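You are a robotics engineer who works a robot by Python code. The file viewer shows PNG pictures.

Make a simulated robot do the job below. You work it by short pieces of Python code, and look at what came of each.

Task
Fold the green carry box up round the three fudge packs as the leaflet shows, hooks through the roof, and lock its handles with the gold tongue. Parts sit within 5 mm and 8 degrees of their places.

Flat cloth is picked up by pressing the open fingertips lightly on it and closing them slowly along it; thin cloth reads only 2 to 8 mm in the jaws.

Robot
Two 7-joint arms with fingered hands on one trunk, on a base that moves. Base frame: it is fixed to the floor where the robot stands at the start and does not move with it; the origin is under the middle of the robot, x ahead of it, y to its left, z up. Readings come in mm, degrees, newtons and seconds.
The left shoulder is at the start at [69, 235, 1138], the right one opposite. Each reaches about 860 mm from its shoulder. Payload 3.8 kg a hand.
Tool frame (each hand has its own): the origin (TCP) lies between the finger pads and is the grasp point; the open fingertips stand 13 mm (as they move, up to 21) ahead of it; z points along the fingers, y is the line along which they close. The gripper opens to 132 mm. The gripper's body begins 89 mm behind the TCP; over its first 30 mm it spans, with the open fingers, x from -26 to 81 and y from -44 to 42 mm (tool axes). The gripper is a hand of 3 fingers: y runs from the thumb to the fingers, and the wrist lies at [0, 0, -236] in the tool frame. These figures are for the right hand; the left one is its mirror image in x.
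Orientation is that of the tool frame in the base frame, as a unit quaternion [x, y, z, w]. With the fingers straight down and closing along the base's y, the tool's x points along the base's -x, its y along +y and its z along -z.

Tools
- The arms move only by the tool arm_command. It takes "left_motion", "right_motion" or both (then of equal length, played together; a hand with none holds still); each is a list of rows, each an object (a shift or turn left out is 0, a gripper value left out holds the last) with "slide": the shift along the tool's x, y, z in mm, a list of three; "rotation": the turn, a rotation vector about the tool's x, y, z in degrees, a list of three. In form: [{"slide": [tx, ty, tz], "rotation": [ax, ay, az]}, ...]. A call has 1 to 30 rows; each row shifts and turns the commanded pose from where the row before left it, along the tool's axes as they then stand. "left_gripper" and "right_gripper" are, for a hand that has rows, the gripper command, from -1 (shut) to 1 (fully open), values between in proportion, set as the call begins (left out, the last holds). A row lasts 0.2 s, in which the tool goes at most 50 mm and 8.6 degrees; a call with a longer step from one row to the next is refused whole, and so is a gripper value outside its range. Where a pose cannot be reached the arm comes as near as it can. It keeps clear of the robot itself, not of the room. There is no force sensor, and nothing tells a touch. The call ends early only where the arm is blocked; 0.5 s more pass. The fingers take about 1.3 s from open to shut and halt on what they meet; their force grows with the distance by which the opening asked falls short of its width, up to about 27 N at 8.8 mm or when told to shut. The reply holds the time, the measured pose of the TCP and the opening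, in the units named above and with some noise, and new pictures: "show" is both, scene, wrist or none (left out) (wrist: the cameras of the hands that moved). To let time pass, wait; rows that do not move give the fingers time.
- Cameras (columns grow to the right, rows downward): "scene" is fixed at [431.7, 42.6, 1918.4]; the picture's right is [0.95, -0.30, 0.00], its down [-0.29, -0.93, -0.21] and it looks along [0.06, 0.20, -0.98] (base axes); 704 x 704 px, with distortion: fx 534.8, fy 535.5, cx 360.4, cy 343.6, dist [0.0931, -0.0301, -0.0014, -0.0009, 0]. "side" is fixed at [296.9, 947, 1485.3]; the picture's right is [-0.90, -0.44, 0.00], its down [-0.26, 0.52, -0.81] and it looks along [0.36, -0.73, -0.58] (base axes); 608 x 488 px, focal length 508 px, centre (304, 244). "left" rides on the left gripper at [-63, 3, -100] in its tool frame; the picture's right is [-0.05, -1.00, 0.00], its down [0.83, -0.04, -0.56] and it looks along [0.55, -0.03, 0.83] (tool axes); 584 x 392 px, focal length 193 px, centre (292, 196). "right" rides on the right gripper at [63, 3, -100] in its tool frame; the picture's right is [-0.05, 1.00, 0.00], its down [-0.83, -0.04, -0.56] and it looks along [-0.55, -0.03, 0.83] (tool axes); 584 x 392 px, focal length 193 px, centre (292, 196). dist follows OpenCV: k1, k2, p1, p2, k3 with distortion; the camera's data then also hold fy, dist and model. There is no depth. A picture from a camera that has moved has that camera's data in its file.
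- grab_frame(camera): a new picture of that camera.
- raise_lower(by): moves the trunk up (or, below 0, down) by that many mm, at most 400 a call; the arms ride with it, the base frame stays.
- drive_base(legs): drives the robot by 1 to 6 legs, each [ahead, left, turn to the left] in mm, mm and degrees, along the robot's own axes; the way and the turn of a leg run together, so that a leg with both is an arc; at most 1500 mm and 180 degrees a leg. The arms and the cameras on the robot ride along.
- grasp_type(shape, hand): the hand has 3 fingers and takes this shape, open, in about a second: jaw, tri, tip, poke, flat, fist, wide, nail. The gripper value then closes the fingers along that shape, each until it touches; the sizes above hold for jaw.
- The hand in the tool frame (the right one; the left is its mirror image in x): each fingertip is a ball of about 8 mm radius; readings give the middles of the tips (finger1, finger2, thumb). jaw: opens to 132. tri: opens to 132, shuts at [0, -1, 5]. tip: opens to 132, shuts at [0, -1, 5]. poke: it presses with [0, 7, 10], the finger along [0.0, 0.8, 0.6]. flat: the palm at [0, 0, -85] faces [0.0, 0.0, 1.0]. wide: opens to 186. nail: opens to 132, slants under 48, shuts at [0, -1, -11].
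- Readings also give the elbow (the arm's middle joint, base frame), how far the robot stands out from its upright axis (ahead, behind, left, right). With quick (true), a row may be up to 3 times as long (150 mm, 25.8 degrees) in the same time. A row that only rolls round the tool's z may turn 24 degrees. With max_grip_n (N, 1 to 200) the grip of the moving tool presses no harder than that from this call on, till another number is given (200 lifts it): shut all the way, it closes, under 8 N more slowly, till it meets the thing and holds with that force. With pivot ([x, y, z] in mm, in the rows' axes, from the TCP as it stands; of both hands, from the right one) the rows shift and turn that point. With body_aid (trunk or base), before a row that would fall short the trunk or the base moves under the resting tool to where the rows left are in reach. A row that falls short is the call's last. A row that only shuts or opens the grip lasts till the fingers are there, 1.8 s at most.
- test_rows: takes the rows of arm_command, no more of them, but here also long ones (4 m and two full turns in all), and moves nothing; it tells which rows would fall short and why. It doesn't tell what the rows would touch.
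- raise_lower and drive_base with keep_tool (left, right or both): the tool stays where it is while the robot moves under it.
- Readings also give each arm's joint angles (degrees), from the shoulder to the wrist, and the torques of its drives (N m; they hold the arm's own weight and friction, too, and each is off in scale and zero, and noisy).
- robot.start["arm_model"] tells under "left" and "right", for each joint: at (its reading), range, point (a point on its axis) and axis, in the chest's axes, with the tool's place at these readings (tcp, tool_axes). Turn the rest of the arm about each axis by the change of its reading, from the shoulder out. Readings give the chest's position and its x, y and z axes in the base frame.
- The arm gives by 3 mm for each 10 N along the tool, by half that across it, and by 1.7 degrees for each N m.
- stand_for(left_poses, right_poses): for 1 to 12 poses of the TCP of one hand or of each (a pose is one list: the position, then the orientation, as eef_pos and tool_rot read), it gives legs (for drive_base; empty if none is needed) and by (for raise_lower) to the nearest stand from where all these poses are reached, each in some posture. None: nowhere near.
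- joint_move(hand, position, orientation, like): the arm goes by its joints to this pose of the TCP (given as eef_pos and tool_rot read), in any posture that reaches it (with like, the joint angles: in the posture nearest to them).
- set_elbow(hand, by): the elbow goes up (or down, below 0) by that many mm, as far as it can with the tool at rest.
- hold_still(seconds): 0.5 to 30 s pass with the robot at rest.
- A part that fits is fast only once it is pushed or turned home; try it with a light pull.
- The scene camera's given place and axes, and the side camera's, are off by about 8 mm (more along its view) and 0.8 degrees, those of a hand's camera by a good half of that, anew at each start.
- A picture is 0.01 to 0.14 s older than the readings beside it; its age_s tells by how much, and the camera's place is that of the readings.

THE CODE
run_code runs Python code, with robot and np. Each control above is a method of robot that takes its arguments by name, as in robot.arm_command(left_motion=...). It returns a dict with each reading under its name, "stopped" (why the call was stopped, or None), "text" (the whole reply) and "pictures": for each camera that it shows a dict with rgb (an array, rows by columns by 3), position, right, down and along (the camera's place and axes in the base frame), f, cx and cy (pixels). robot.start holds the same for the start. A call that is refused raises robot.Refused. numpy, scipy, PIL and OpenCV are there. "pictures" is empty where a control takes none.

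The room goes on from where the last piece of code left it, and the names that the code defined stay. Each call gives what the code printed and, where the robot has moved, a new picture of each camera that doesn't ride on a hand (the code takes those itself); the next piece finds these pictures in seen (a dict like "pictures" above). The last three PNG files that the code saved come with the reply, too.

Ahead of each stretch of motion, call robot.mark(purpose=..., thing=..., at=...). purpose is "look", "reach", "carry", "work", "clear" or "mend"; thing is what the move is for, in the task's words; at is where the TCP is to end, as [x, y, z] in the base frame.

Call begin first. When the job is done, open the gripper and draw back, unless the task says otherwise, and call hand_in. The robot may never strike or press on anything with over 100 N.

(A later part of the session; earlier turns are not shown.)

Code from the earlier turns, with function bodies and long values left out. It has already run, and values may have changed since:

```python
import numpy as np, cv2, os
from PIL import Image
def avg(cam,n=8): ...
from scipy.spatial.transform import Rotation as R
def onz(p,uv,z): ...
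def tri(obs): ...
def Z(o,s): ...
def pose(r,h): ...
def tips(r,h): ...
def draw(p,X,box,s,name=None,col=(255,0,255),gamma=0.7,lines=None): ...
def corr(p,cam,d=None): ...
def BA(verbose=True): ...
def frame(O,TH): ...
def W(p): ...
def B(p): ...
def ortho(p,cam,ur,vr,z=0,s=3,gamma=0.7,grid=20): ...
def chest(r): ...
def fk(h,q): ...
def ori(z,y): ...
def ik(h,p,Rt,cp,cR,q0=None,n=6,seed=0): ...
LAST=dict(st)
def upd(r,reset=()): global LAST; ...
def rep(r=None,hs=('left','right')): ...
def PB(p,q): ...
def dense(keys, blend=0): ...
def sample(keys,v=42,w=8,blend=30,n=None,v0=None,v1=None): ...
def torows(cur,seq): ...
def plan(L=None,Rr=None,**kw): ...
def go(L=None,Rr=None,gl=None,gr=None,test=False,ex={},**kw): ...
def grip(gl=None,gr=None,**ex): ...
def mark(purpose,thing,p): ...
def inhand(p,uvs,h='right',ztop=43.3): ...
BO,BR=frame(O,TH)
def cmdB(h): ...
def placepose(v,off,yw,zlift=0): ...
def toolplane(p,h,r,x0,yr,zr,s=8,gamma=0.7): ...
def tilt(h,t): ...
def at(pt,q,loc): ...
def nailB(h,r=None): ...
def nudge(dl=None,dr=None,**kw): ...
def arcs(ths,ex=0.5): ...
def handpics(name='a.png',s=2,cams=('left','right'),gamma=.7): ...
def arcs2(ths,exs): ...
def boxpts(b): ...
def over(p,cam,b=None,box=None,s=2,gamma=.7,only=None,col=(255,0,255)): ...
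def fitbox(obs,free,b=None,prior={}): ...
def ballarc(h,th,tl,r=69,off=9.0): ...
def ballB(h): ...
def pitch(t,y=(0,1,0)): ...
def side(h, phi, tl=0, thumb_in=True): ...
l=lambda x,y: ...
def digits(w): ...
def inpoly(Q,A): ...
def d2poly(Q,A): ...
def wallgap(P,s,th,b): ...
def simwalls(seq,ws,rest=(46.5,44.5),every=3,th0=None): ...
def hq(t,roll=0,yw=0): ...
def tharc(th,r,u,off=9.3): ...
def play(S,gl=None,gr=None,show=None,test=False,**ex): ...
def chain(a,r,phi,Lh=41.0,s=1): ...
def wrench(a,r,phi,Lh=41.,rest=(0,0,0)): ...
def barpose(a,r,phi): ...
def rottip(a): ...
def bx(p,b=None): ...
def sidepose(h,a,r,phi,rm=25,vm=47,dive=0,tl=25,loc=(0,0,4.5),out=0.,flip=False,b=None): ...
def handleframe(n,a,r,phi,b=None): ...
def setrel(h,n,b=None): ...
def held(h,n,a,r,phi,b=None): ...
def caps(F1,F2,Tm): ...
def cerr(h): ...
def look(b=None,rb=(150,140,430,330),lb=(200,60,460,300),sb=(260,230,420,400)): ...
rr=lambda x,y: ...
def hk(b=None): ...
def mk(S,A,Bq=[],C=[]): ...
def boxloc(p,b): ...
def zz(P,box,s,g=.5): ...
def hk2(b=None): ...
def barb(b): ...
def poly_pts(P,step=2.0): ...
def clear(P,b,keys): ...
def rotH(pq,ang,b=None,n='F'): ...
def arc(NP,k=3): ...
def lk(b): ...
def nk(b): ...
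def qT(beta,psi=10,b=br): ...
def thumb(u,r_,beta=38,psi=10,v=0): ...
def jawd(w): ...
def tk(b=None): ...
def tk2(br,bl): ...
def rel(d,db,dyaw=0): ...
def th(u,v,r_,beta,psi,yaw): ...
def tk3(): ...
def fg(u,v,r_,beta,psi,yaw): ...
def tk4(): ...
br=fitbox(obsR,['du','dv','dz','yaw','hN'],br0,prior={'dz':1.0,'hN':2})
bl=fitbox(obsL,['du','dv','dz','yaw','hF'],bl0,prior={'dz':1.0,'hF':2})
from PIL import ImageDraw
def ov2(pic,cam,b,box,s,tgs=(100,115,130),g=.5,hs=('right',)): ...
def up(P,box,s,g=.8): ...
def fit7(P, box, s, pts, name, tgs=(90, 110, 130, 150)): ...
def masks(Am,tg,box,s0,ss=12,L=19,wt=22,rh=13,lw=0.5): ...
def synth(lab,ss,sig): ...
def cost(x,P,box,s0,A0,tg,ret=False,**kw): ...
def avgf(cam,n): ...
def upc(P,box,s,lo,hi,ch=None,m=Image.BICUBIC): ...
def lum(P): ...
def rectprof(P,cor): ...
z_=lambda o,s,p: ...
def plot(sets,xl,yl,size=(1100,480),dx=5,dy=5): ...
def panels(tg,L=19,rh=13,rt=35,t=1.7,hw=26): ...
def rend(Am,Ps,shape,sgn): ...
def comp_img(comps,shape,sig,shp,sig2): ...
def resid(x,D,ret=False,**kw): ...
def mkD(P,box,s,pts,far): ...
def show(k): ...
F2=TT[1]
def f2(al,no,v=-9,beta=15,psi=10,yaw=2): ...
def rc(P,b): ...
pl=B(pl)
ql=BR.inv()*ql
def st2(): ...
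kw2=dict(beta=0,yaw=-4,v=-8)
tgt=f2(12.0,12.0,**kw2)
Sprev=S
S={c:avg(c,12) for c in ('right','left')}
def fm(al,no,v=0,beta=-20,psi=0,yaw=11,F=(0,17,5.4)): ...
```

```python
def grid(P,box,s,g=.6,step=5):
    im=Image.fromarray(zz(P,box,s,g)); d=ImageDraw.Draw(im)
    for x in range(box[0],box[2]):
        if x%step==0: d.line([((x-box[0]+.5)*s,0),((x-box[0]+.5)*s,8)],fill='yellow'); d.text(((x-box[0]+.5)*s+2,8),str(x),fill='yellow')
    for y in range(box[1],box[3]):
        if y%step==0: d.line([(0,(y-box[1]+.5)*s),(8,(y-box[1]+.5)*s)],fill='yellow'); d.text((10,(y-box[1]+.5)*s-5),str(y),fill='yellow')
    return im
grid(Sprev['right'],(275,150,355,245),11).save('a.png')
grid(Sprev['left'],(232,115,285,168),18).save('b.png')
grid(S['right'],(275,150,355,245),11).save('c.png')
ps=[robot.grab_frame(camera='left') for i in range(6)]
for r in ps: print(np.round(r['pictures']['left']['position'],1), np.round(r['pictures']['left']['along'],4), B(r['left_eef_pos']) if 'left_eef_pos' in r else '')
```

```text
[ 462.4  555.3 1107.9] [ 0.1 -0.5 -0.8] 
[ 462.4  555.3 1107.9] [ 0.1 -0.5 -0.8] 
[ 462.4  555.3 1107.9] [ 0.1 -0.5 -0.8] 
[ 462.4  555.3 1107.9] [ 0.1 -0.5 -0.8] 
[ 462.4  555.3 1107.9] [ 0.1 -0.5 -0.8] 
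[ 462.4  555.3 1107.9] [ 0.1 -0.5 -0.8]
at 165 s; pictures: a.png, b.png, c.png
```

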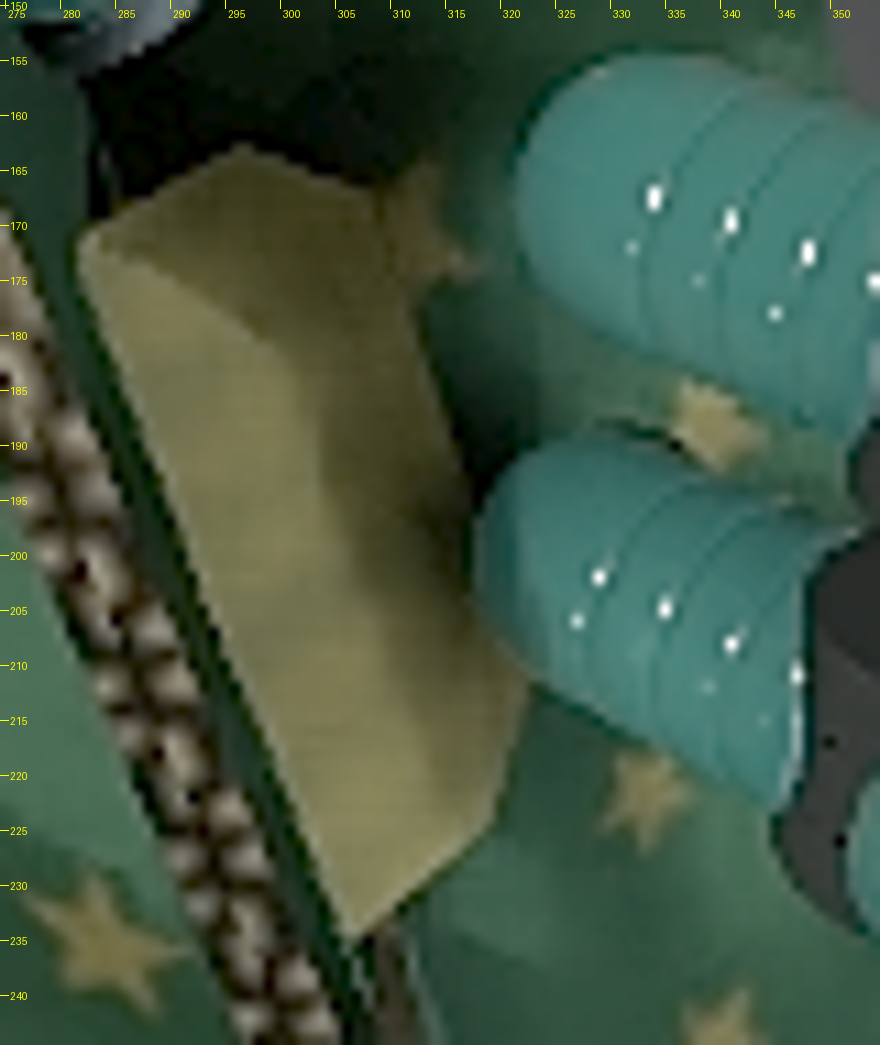

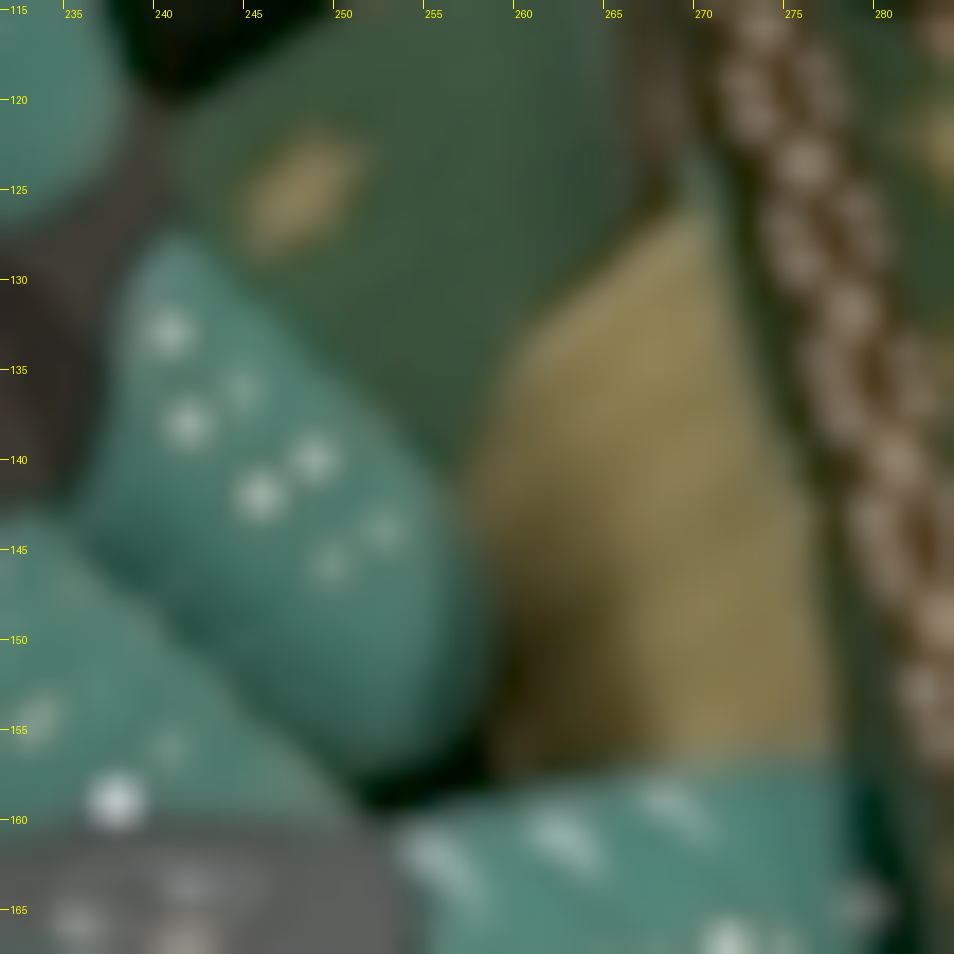

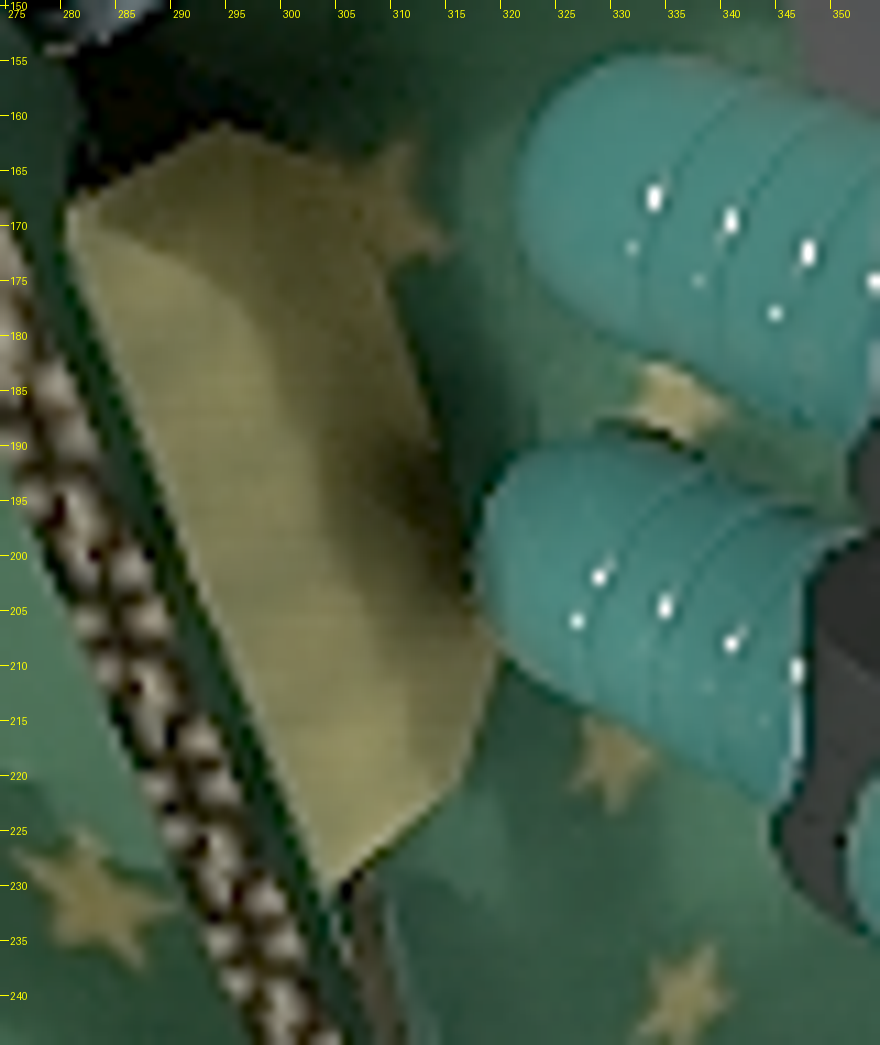

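```python
def ray(P,cam,uv,b):
    cp=corr(P,cam); d=cp['along']+(uv[0]-cp['cx'])/cp['f']*np.array(cp['right'])+(uv[1]-cp['cy'])/cp['f']*np.array(cp['down'])
    o=boxloc(B(cp['position']),b); e=boxloc(B(cp['position']+100*d),b)-o
    return o,e/np.linalg.norm(e)
def tri(rs):
    M=sum(np.eye(3)-np.outer(d,d) for o,d in rs); y=sum((np.eye(3)-np.outer(d,d))@o for o,d in rs); x=np.linalg.solve(M,y)
    return x,[np.linalg.norm(np.cross(x-o,d)).round(1) for o,d in rs]
a=Z((210,100),5.5)
oR=[('right',Sprev['right'],'tg',i,uv) for i,uv in ((1,(296.5,162.7)),(2,(308.3,166.8)),(3,(322.5,211.5)),(4,(319.3,224)),(5,(306.8,235)))]
oL=[('left',Sprev['left'],'tg',i,uv) for i,uv in ((5,(270,126.3)),(4,(260.2,134)),(3,(256.6,142.5)))]
bR=fitbox(oR,['du','dv','dz','yaw','tg'],dict(br,tg=128),prior={'dz':1,'tg':10})
bL=fitbox(oL,['du','dv','dz','tg'],dict(bl,tg=128,yaw=12.5),prior={'dz':.5,'tg':10})
x,e=tri([ray(Sprev['right'],'right',(329.5,201),bR),ray(Sprev['left'],'left',(250.3,148.7),bL)])
print('ball',(x-[0,0,84.7]).round(1),e,'roof',rc(bx(x,bR),bR))
print('tip',(boxloc(boxpts(bR)['tg'][3],bR)-[0,0,84.7]).round(1),(boxloc(boxpts(bL)['tg'][3],bL)-[0,0,84.7]).round(1))
print('cams',ray(Sprev['right'],'right',(329.5,201),bR),ray(Sprev['left'],'left',(250.3,148.7),bL))
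print('state X reading in bR', rc(bx([1.7+.871*13.3+.491*7.9,-7.5,85.2-.491*13.3+.871*7.9],br),bR))
print([k for k in LAST.keys()])
```

```text
{'du': 17.2, 'dv': 4.1, 'dz': -3.1, 'yaw': 13.9, 'tg': 129.7} res [ 0.7 -0.2 -0.8  0.7  0.3 -0.3  0.3 -0.5 -0.5  0.2  0.1  0.2]
{'du': 18.7, 'dv': 5.5, 'dz': -3.1, 'tg': 129.5} res [ 0.3 -0.5 -0.1  0.4 -0.2  0.1 -0.   0.1]
ball [ 19.6 -11.3  -1.6] [np.float64(0.0), np.float64(0.0)] roof [ 16.7 -11.3   7. ]
tip [ 13.3 -16.    0.5] [ 13.3 -16.    0.6]
cams (array([ 17.1,  48.1, 199.9]), array([ 0. , -0.5, -0.9])) (array([ 18.6, 122.4, 213.7]), array([ 0. , -0.7, -0.7]))
state X reading in bR [15.8 -7.9  9.1]
['stopped', 'text', 'time_s', 'left_eef_pos', 'left_tool_rot', 'left_gripper_width', 'left_shape', 'left_fingertips', 'left_joint angles', 'left_joint torques', 'left_elbow', 'right_eef_pos', 'right_tool_rot', 'right_gripper_width', 'right_shape', 'right_fingertips', 'right_joint angles', 'right_joint torques', 'right_elbow', "right joints allow a turn about the tool's z of", 'trunk travel left (down, up)', 'robot x, y, heading', 'stands out', 'chest position', 'chest axes', 'pictures']
at 165 s; pictures: none, as the robot has not moved
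```

```python
br=dict(br,du=17.3,dv=4.1,dz=-3.1,yaw=13.3,tg=129); bl=dict(bl,du=18.7,dv=5.5,yaw=12.8,tg=129)
print('now',[rc(B(t),br).tolist() for t in tips(LAST,'right')[:2]],'cmd',rc(cmdB('right')[0]+cmdB('right')[1].apply(F2),br))
kw2=dict(beta=0,yaw=-4,v=-4)
tgt=f2(9.8,4.2,**kw2)
mark('mend','gold tongue',tgt[0])
go(Rr=[f2(20,11,**kw2),f2(19,6.5,**kw2),f2(15.5,6.8,**kw2),tgt],n=8,blend=1)
Sprev=S
S=st2()
grid(S['right'],(275,150,365,245),11).save('b.png')
Image.fromarray(np.hstack([zz(Sprev['left'],(245,115,290,170),14,.6),zz(S['left'],(245,115,290,170),14,.6)])).save('c.png')
```

```text
now [[21.3, 13.6, 22.4], [14.5, -8.4, 13.8]] cmd [14.4 -8.2 13.2]
t 166.8 stopped None
right: B[ 4.9 17.  89.2] z[0.01, 0.17, -0.98] y[1.0, -0.07, 0.0] w 49.1 J [127.5  31.7 -95.6  65.8 120.6 -74.3  59.9] err [3.1 1.2 1.6] 0.1
t 166.8 stopped None
left: B[  7.1  56.9 104.9] z[-0.02, -0.91, -0.41] y[1.0, -0.02, -0.01] w 3.2 J [  68.5   50.4  -24.6   81.1  -61.5   74.9 -148.6] err [ 3.2 -1.5 12.1] 0.8
f1,f2 [[18.7, 18.1, 14.9], [18.2, -5.1, 9.3]] cmd f2 [ 9.8 -4.   4.2]
at 167 s; pictures: scene, side, a.png, b.png, c.png
```

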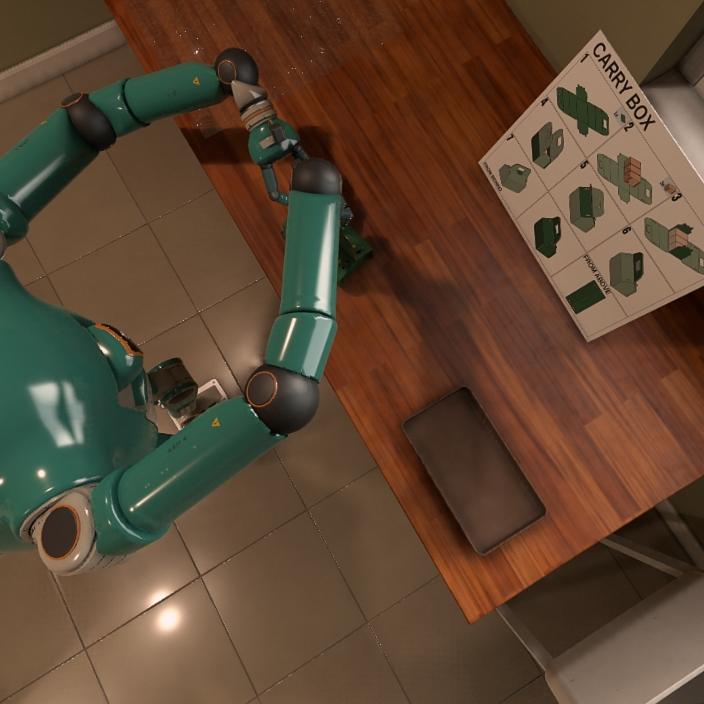

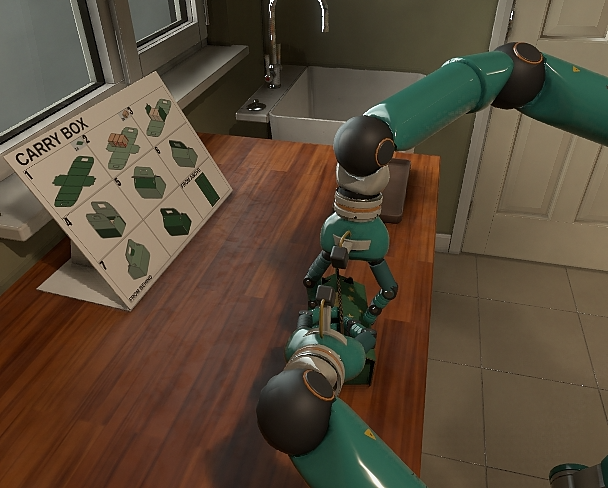

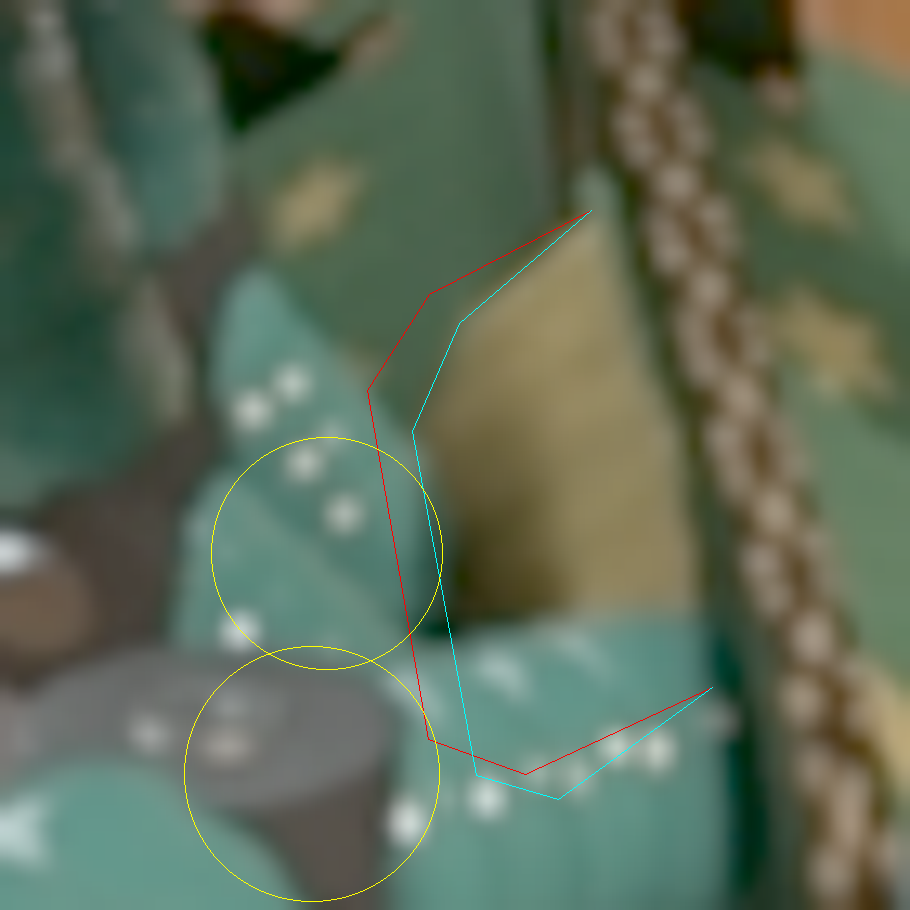

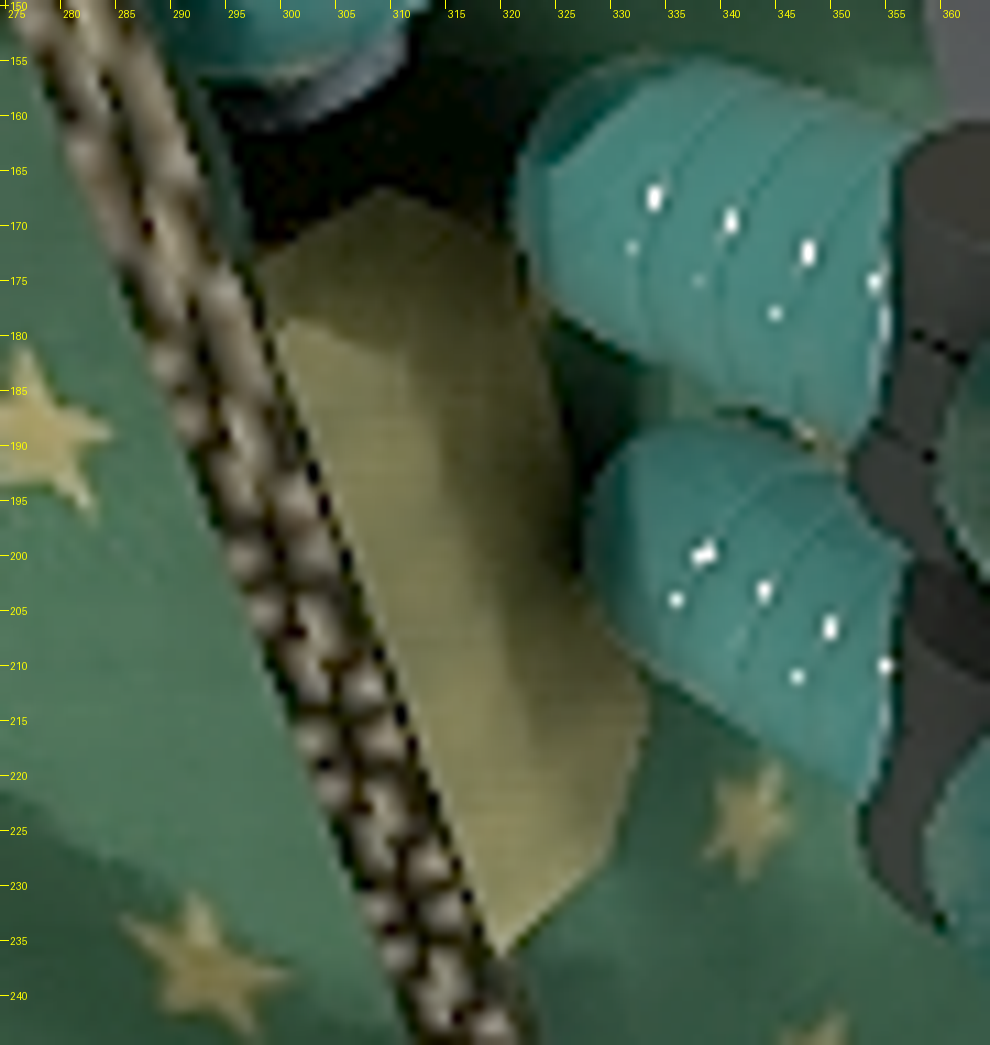

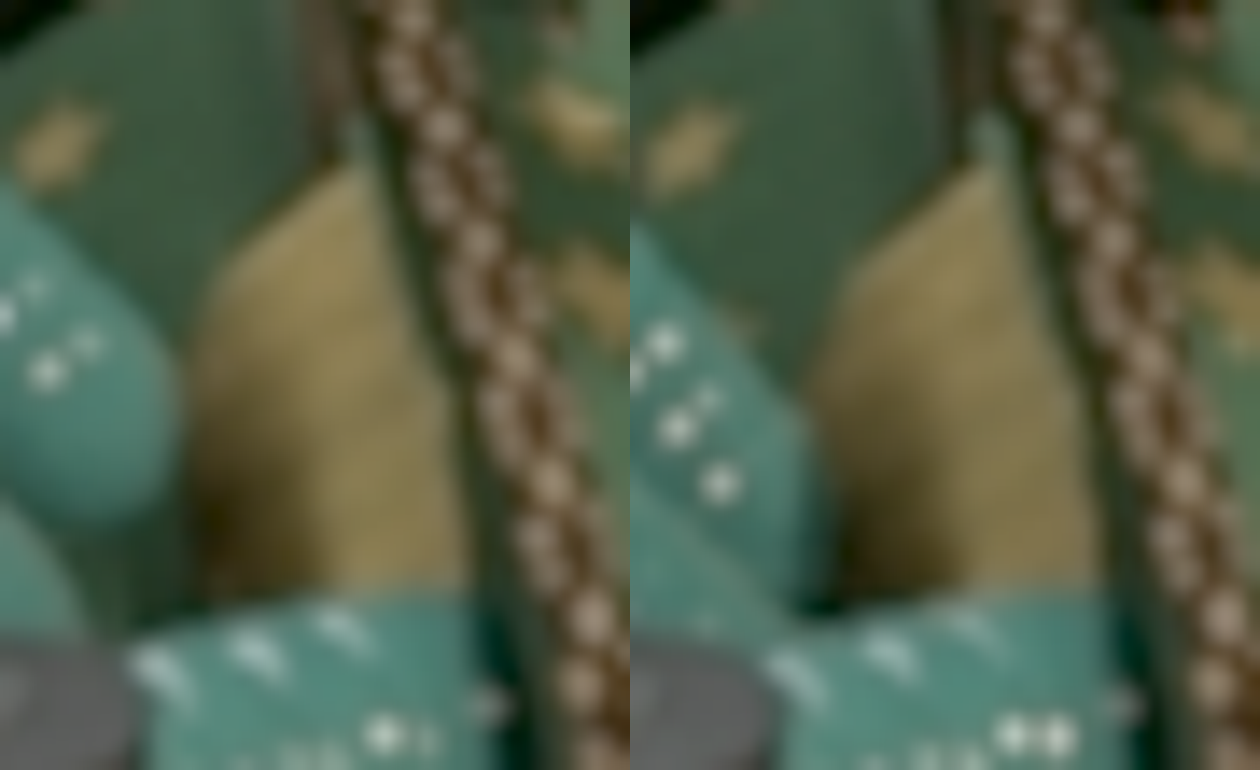

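```python
tp=cmdB('right')[0]+[0,0,4.5]
mark('mend','gold tongue',tp)
nudge(dr=np.array([0,0,4.5]),n=4)
Sprev=S
S=st2()
grid(S['right'],(275,150,365,245),11).save('b.png')
Image.fromarray(np.hstack([zz(Sprev['left'],(245,115,290,170),14,.6),zz(S['left'],(245,115,290,170),14,.6)])).save('c.png')
```

```text
t 168.1 stopped None
right: B[ 3.9 15.9 94.4] z[0.01, 0.17, -0.98] y[1.0, -0.07, 0.0] w 45.2 J [127.8  31.9 -95.3  65.6 120.8 -74.8  59.7] err [2.1 0.  2.3] 0.1
t 168.1 stopped None
left: B[  6.5  56.5 104.4] z[-0.02, -0.91, -0.41] y[1.0, -0.02, -0.01] w 2.9 J [  68.5   50.5  -24.6   81.1  -61.5   75.  -148.6] err [ 2.6 -1.9 11.6] 0.7
f1,f2 [[15.1, 17.3, 18.8], [6.6, -4.3, 10.1]] cmd f2 [ 7.6 -4.   8.1]
at 168 s; pictures: scene, side, a.png, b.png, c.png
```

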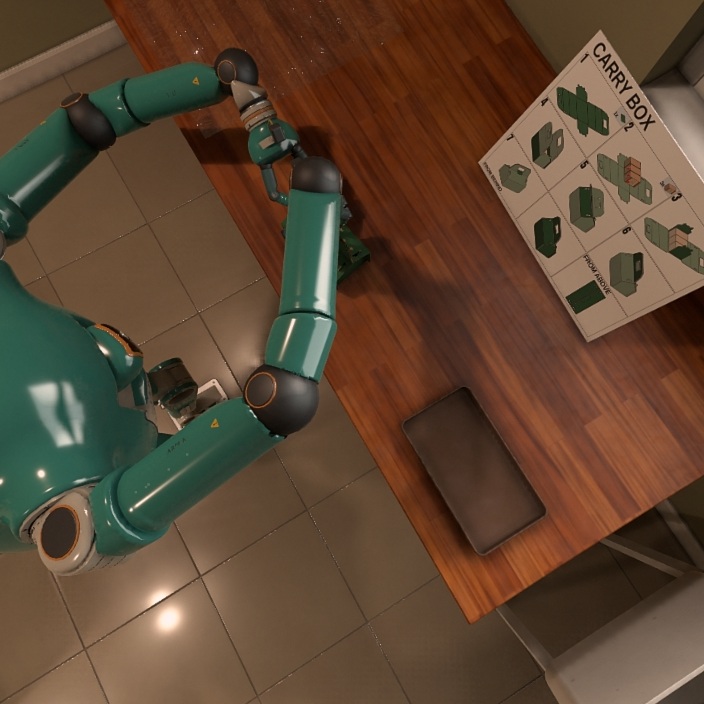

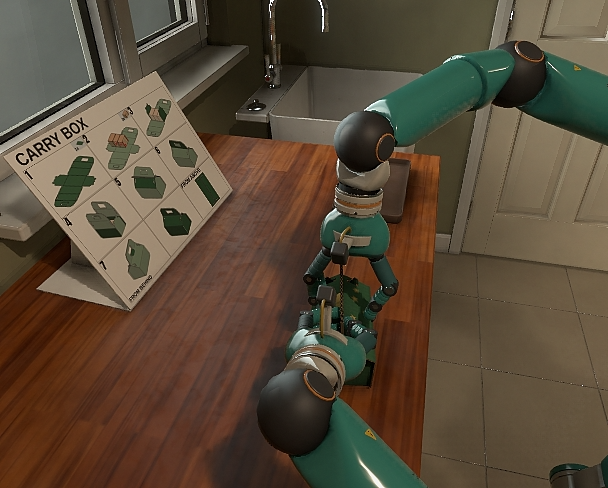

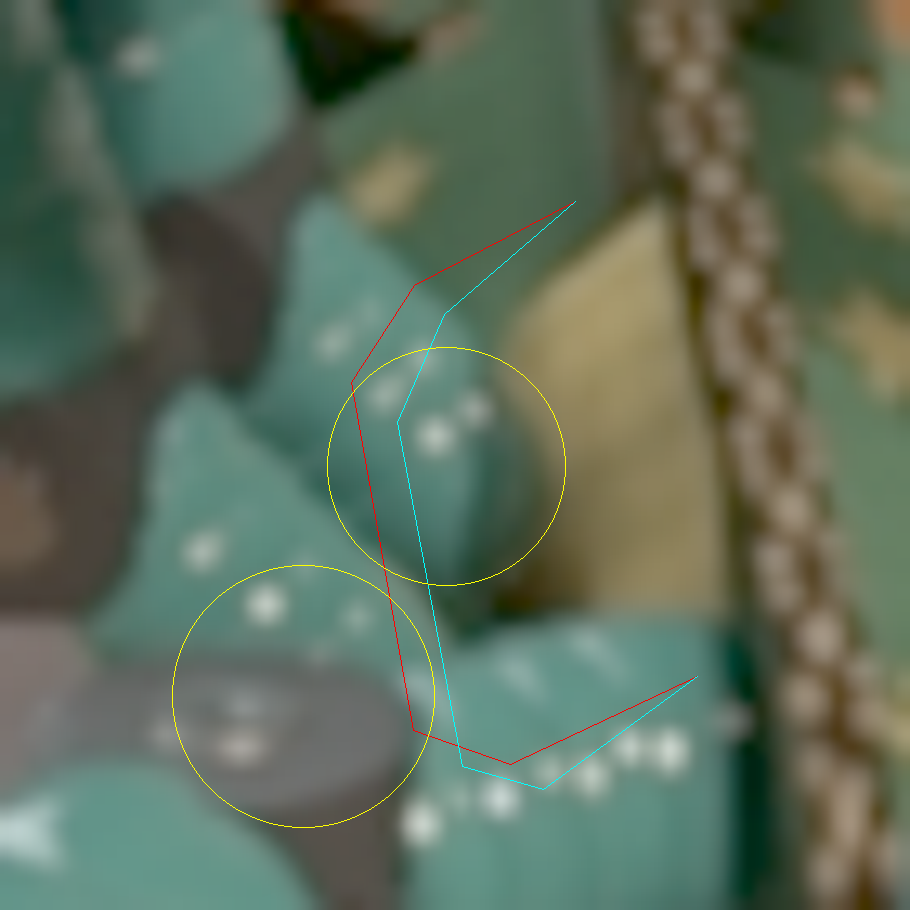

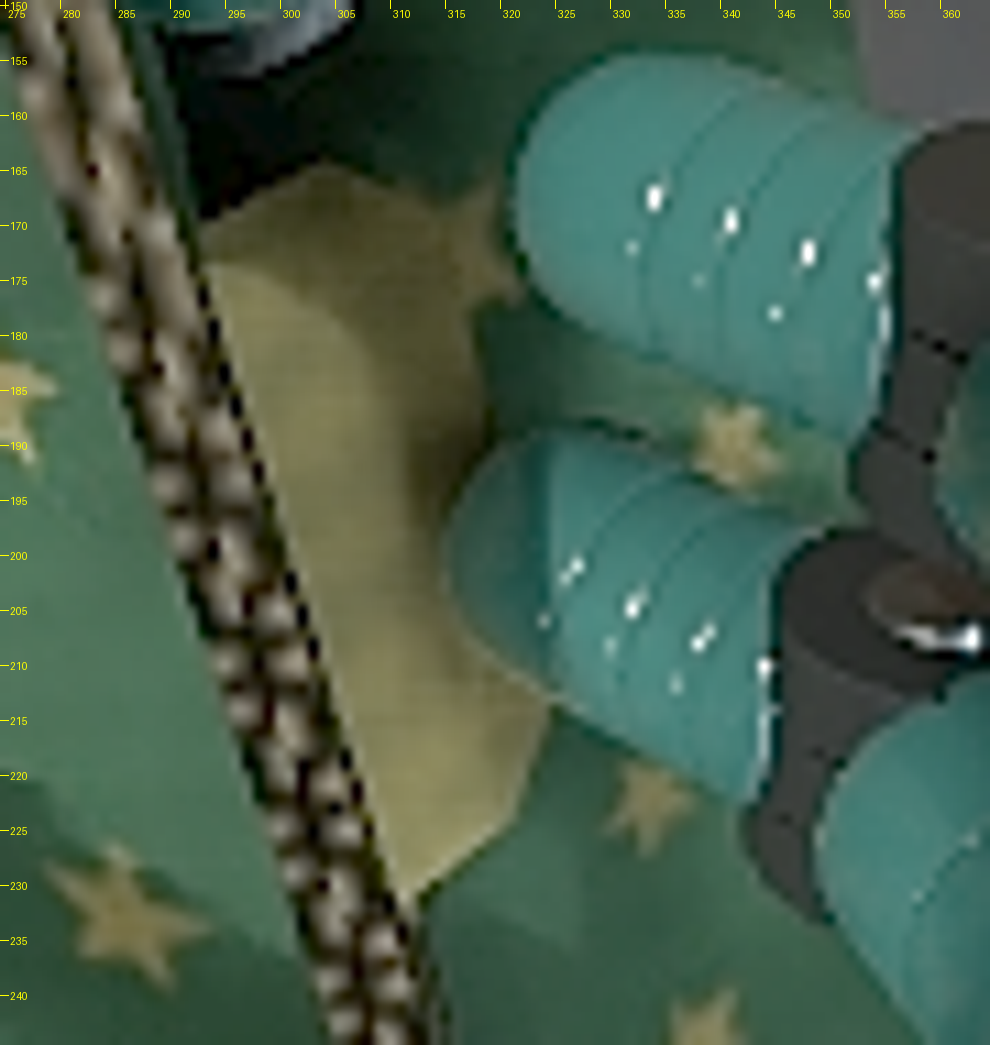

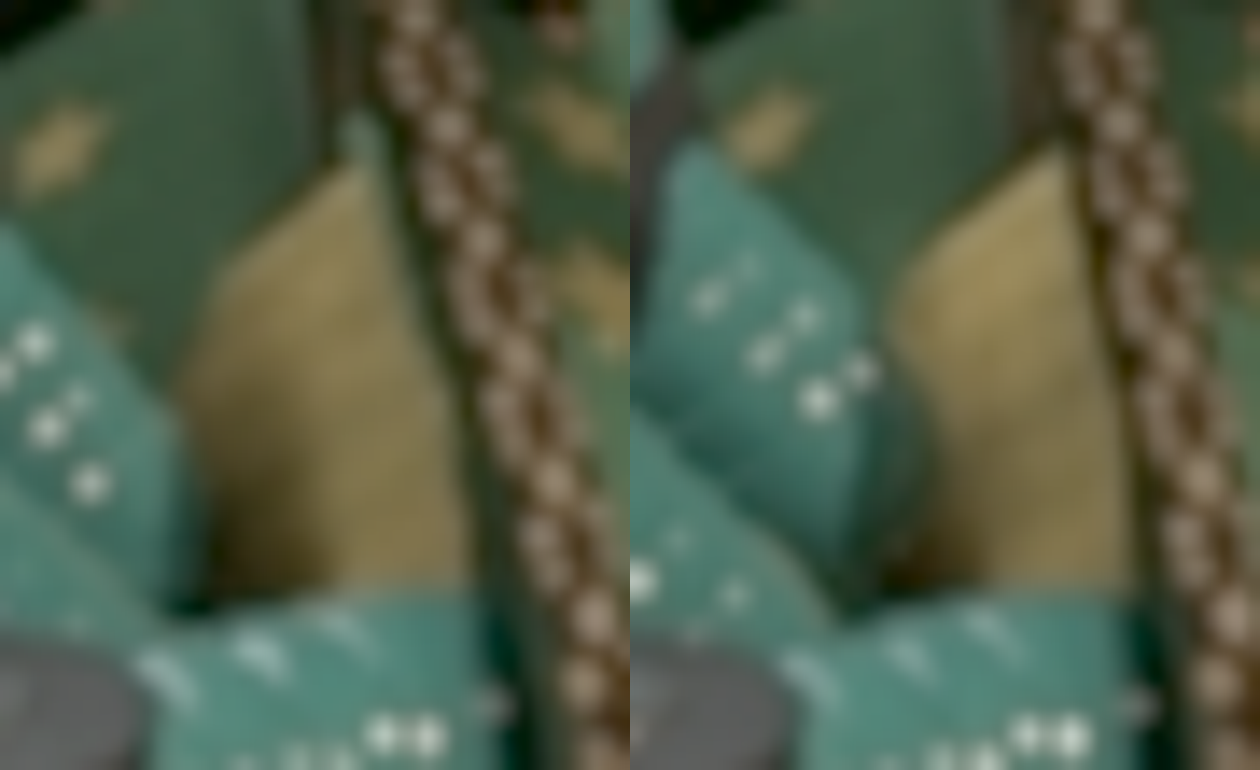

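```python
S={c:avg(c,12) for c in ('right','left')}
oR=[('right',S['right'],'tg',i,uv) for i,uv in ((1,(304.3,164.5)),(3,(324.5,214)),(4,(321,223.7)))]
b2=fitbox(oR,['du','dv','yaw'],dict(br,yaw=8),prior={'yaw':10})
Image.fromarray(over(S['right'],'right',b2,box=(200,90,400,310),s=5,gamma=.55)).save('a.png')
Image.fromarray(over(S['left'],'left',dict(b2,du=b2['du']+1,dv=b2['dv']+1.5),box=(215,50,355,260),s=6,gamma=.5)).save('b.png')
```

```text
{'du': 12.8, 'dv': 3.7, 'yaw': 9.9} res [ 0.2  0.5  0.  -1.5 -0.2  0.3  0.2]
at 168 s; pictures: a.png, b.png
```

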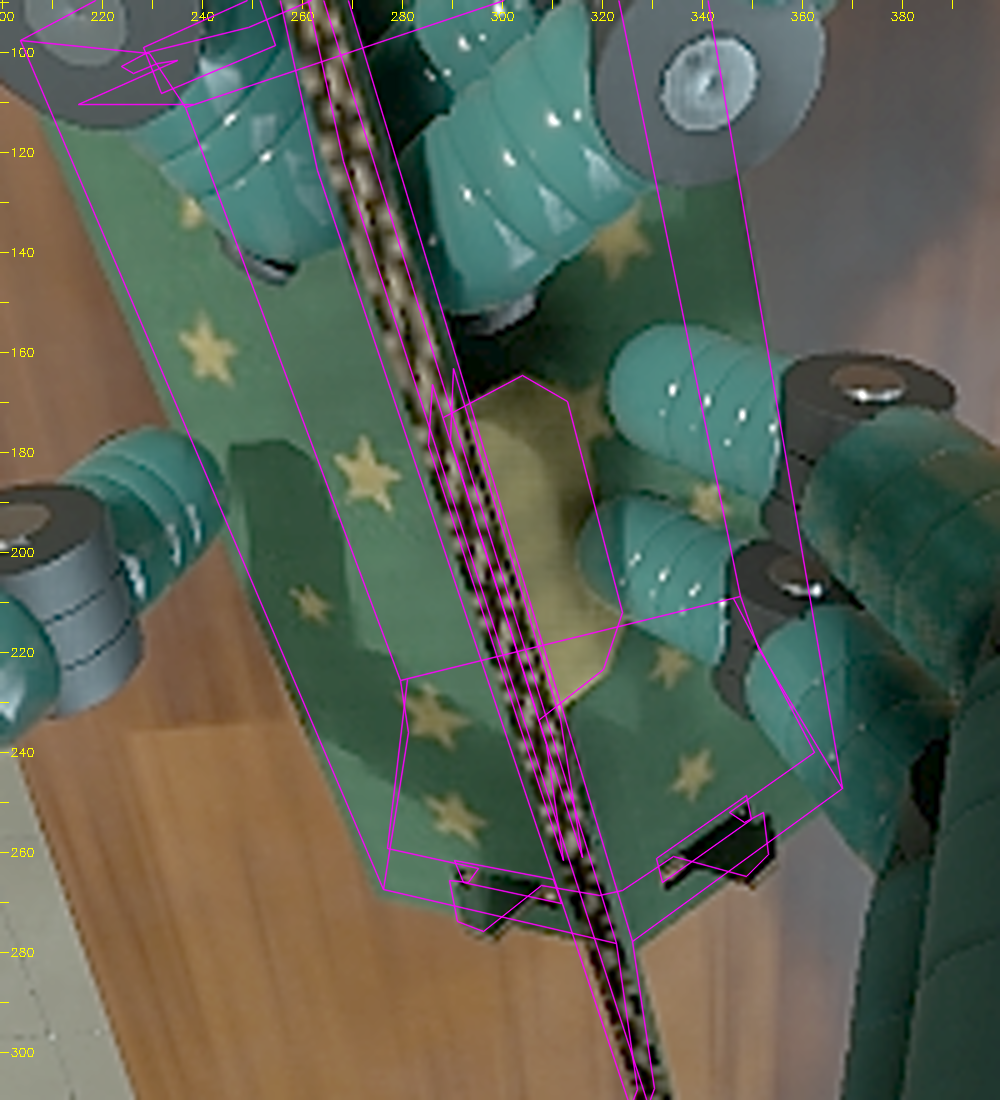

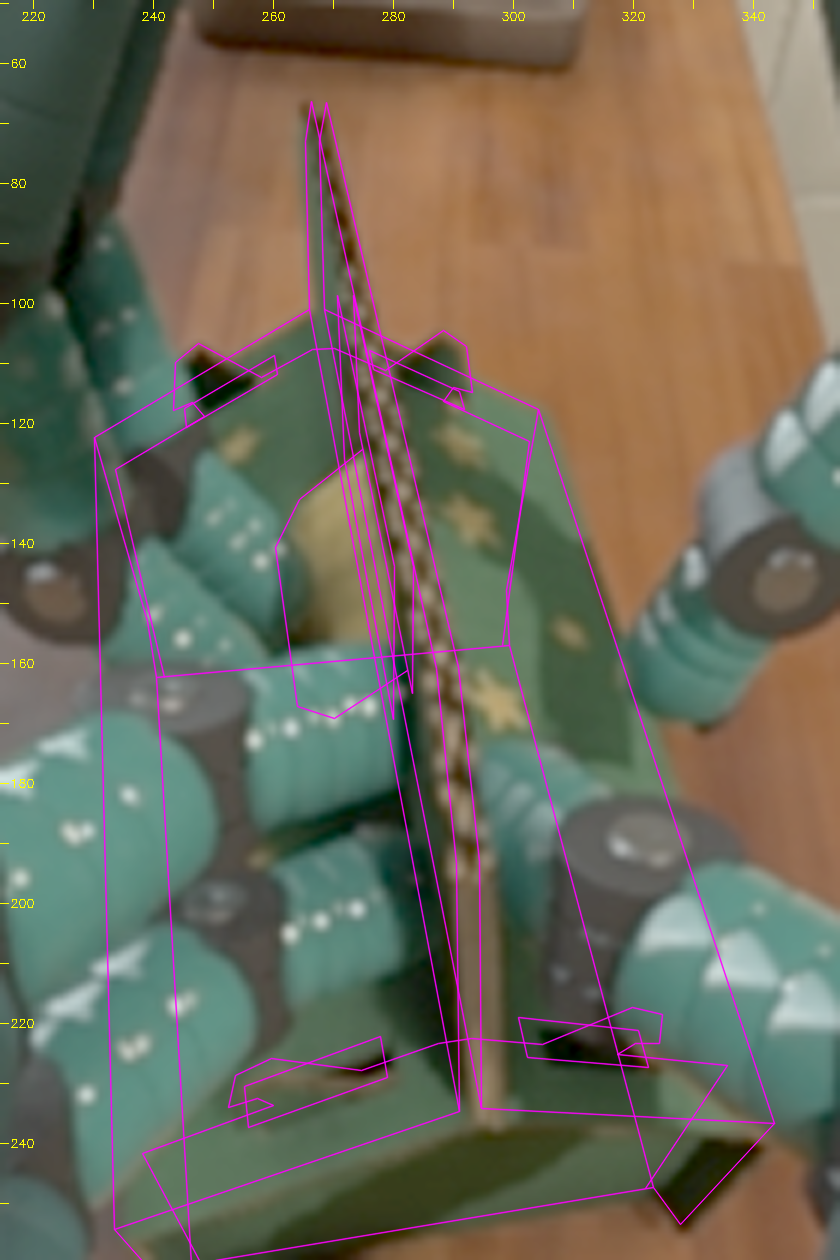

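```python
br=dict(b2); bl=dict(b2,du=b2['du']+1,dv=b2['dv']+1.5)
p_,q_=pose(LAST,'right'); TT=[q_.inv().apply(np.array(t)-p_) for t in tips(LAST,'right')]; print(np.round(TT,1))
F1=np.array([12.1,32,5.5])
def f1(u,v,r_,yr=16,psi=-1,beta=3):
    be=np.radians(beta); qq=R.from_euler('z',br['yaw']+yr,degrees=True)*R.from_euler('x',psi,degrees=True)*ori([np.sin(be),0,-np.cos(be)],[np.cos(be),0,np.sin(be)])
    return at(bx([u,v,84.7+r_],br),qq,F1)
def linkpts(pp,qq,w=46):
    t=w/46.; F=np.array([(28,-95),(43,-43),(24,-14),(8.5,5)])*(1-t)+np.array([(28,-95),(53,-48),(44,-15),(31,5)])*t
    out={}
    for nm,x,s,d in (('f1',12,1,1),('f2',-12,1,-3),('th',0,-1,1)):
        for j,(a,b) in enumerate(zip(F[:-1],F[1:])):
            out[nm+str(j)]=np.array([pp+qq.apply([x,s*((a+(b-a)*k)[0]+d*(j+k)/3),(a+(b-a)*k)[1]]) for k in np.linspace(0,1,8)])
    return out
for yr,psi,beta in ((16,-1,3),(16,0,0),(12,-3,0),(20,0,5)):
    p,q=f1(10.5,-33,5.2,yr,psi,beta)
    print(yr,psi,beta,[(boxloc(p+q.apply(t),br)-[0,0,84.7]).round(1).tolist() for t in TT],[rc(p+q.apply(t),br)[2] for t in TT[:2]])
    Lk=linkpts(p,q)
    print('  ',{k:clear(v,br,['hF','hN','eR']) for k,v in Lk.items() if k[:2]!='th'}, min(min(clear(v,br,['hN','rN','eR']).values()) for k,v in Lk.items() if k[:2]=='th'))
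    go(Rr=[f1(20,-5,20,0,5,0),f1(14,-33,16,yr,psi,beta),(p,q)],test=True)
```

```text
[[ 12.1  32.    5.5]
 [-12.2  27.3   4.7]
 [  0.2 -32.    4.1]]
16 -1 3 [[10.5, -33.0, 5.2], [12.6, -57.7, 6.2], [-47.7, -62.1, 3.5]] [np.float64(8.4), np.float64(10.3)]
   {'f10': {'hF': 29.4, 'hN': 31.3, 'eR': 72.3}, 'f11': {'hF': 20.1, 'hN': 22.4, 'eR': 46.6}, 'f12': {'hF': 9.3, 'hN': 11.8, 'eR': 36.9}, 'f20': {'hF': 34.3, 'hN': 36.0, 'eR': 63.0}, 'f21': {'hF': 24.2, 'hN': 26.5, 'eR': 30.1}, 'f22': {'hF': 12.0, 'hN': 14.5, 'eR': 14.5}} 22.6
5 rows; every row is in reach
right fingertips at the last pose, as now bent (base frame): [[514.0, 413.0, 993.0], [526.0, 392.0, 993.0], [473.0, 364.0, 991.0]]
16 0 0 [[10.5, -33.0, 5.2], [12.7, -57.7, 6.0], [-47.7, -62.1, 6.6]] [np.float64(8.4), np.float64(10.2)]
   {'f10': {'hF': 31.7, 'hN': 33.6, 'eR': 71.7}, 'f11': {'hF': 21.3, 'hN': 23.6, 'eR': 46.2}, 'f12': {'hF': 9.3, 'hN': 11.8, 'eR': 36.9}, 'f20': {'hF': 36.4, 'hN': 38.3, 'eR': 62.3}, 'f21': {'hF': 25.3, 'hN': 27.6, 'eR': 29.5}, 'f22': {'hF': 12.0, 'hN': 14.6, 'eR': 14.4}} 23.6
5 rows; every row is in reach
right fingertips at the last pose, as now bent (base frame): [[514.0, 413.0, 993.0], [526.0, 392.0, 993.0], [473.0, 364.0, 994.0]]
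12 -3 0 [[10.5, -33.0, 5.2], [10.9, -57.7, 7.3], [-49.6, -57.9, 7.2]] [np.float64(8.4), np.float64(10.4)]
   {'f10': {'hF': 31.4, 'hN': 33.2, 'eR': 72.4}, 'f11': {'hF': 21.3, 'hN': 23.6, 'eR': 46.3}, 'f12': {'hF': 9.3, 'hN': 11.8, 'eR': 37.0}, 'f20': {'hF': 35.4, 'hN': 37.2, 'eR': 63.3}, 'f21': {'hF': 23.7, 'hN': 25.9, 'eR': 30.3}, 'f22': {'hF': 10.4, 'hN': 12.9, 'eR': 15.7}} 26.9
4 rows; every row is in reach
right fingertips at the last pose, as now bent (base frame): [[514.0, 413.0, 993.0], [525.0, 391.0, 994.0], [470.0, 367.0, 995.0]]
20 0 5 [[10.5, -33.0, 5.2], [14.3, -57.5, 5.6], [-45.5, -66.0, 1.0]] [np.float64(8.4), np.float64(10.6)]
   {'f10': {'hF': 27.9, 'hN': 29.8, 'eR': 72.5}, 'f11': {'hF': 19.3, 'hN': 21.6, 'eR': 46.9}, 'f12': {'hF': 9.3, 'hN': 11.8, 'eR': 36.9}, 'f20': {'hF': 33.9, 'hN': 35.7, 'eR': 63.1}, 'f21': {'hF': 25.0, 'hN': 27.3, 'eR': 30.4}, 'f22': {'hF': 13.7, 'hN': 16.3, 'eR': 13.9}} 19.2
5 rows; every row is in reach
right fingertips at the last pose, as now bent (base frame): [[514.0, 413.0, 993.0], [528.0, 393.0, 993.0], [477.0, 361.0, 988.0]]
at 168 s; pictures: scene, side
```

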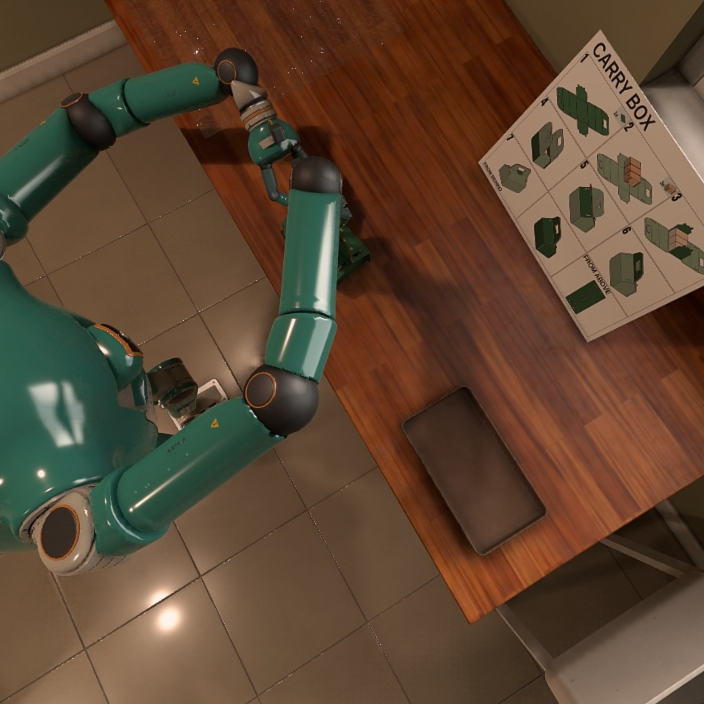

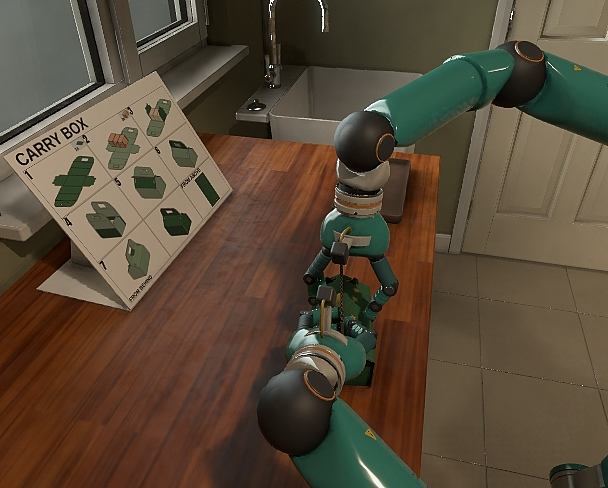

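```python
kw1=dict(yr=14,psi=-1,beta=5)
tgt=f1(11.3,-35,4.3,**kw1)
path=[f1(28,14,20,-13,9,1),f1(19,-15,20,6,2,3),f1(14,-35,15,**kw1),tgt]
SP=plan(None,path,v=60,v1=15,blend=4)
for p,q in SP['right']:
    pb=B(p); qb=BR.inv()*q
    print([(boxloc(pb+qb.apply(t),br)-[0,0,84.7]).round(0).tolist() for t in TT[:2]],[min(clear(np.array([pb+qb.apply(t)]),br,['hF','tg','rF','eR']).values()) for t in TT[:2]])
```

```text
[[26.0, 6.0, 20.0], [18.0, -17.0, 18.0]] [22.9, 16.0]
[[23.0, -4.0, 20.0], [18.0, -28.0, 19.0]] [21.0, 16.2]
[[19.0, -14.0, 20.0], [17.0, -39.0, 20.0]] [18.0, 15.6]
[[15.0, -30.0, 16.0], [16.0, -54.0, 17.0]] [14.1, 14.4]
[[11.0, -35.0, 4.0], [13.0, -60.0, 5.0]] [8.7, 9.9]
at 168 s; pictures: none, as the robot has not moved
```

```python
mark('mend','gold tongue',tgt[0])
go(Rr=path,n=8,blend=4,v=60,v1=15)
def st3():
    rep(hs=('left',))
    print('tips',[(boxloc(B(t),br)-[0,0,84.7]).round(1).tolist() for t in tips(LAST,'right')[:2]],'normal',[rc(B(t),br)[2] for t in tips(LAST,'right')[:2]],'cmd f1',(boxloc(cmdB('right')[0]+cmdB('right')[1].apply(F1),br)-[0,0,84.7]).round(1))
    S={c:avg(c,12) for c in ('right','left')}
    ov2(S['left'],'left',bl,(240,100,300,170),13,tgs=(115,130)).save('a.png')
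    ov2(S['right'],'right',br,(285,70,385,200),8,tgs=(115,130)).save('b.png')
    return S
S=st3()
```

```text
t 170.2 stopped None
right: B[  6.1 -53.   90.3] z[0.09, 0.02, -1.0] y[0.91, 0.41, 0.09] w 47.3 J [129.3  39.2 -97.7  76.3 112.6 -76.9  35.7] err [ 0.8 -0.   1.5] 0.4
t 170.2 stopped None
left: B[  6.6  56.6 104.4] z[-0.02, -0.91, -0.41] y[1.0, -0.02, -0.01] w 2.9 J [  68.7   50.6  -24.5   81.4  -61.5   75.  -148.4] err [ 2.7 -1.8 11.6] 1.0
tips [[12.1, -35.1, 6.0], [15.8, -58.6, 6.5]] normal [np.float64(9.9), np.float64(12.1)] cmd f1 [ 11.3 -35.    4.3]
at 170 s; pictures: scene, side, a.png, b.png
```

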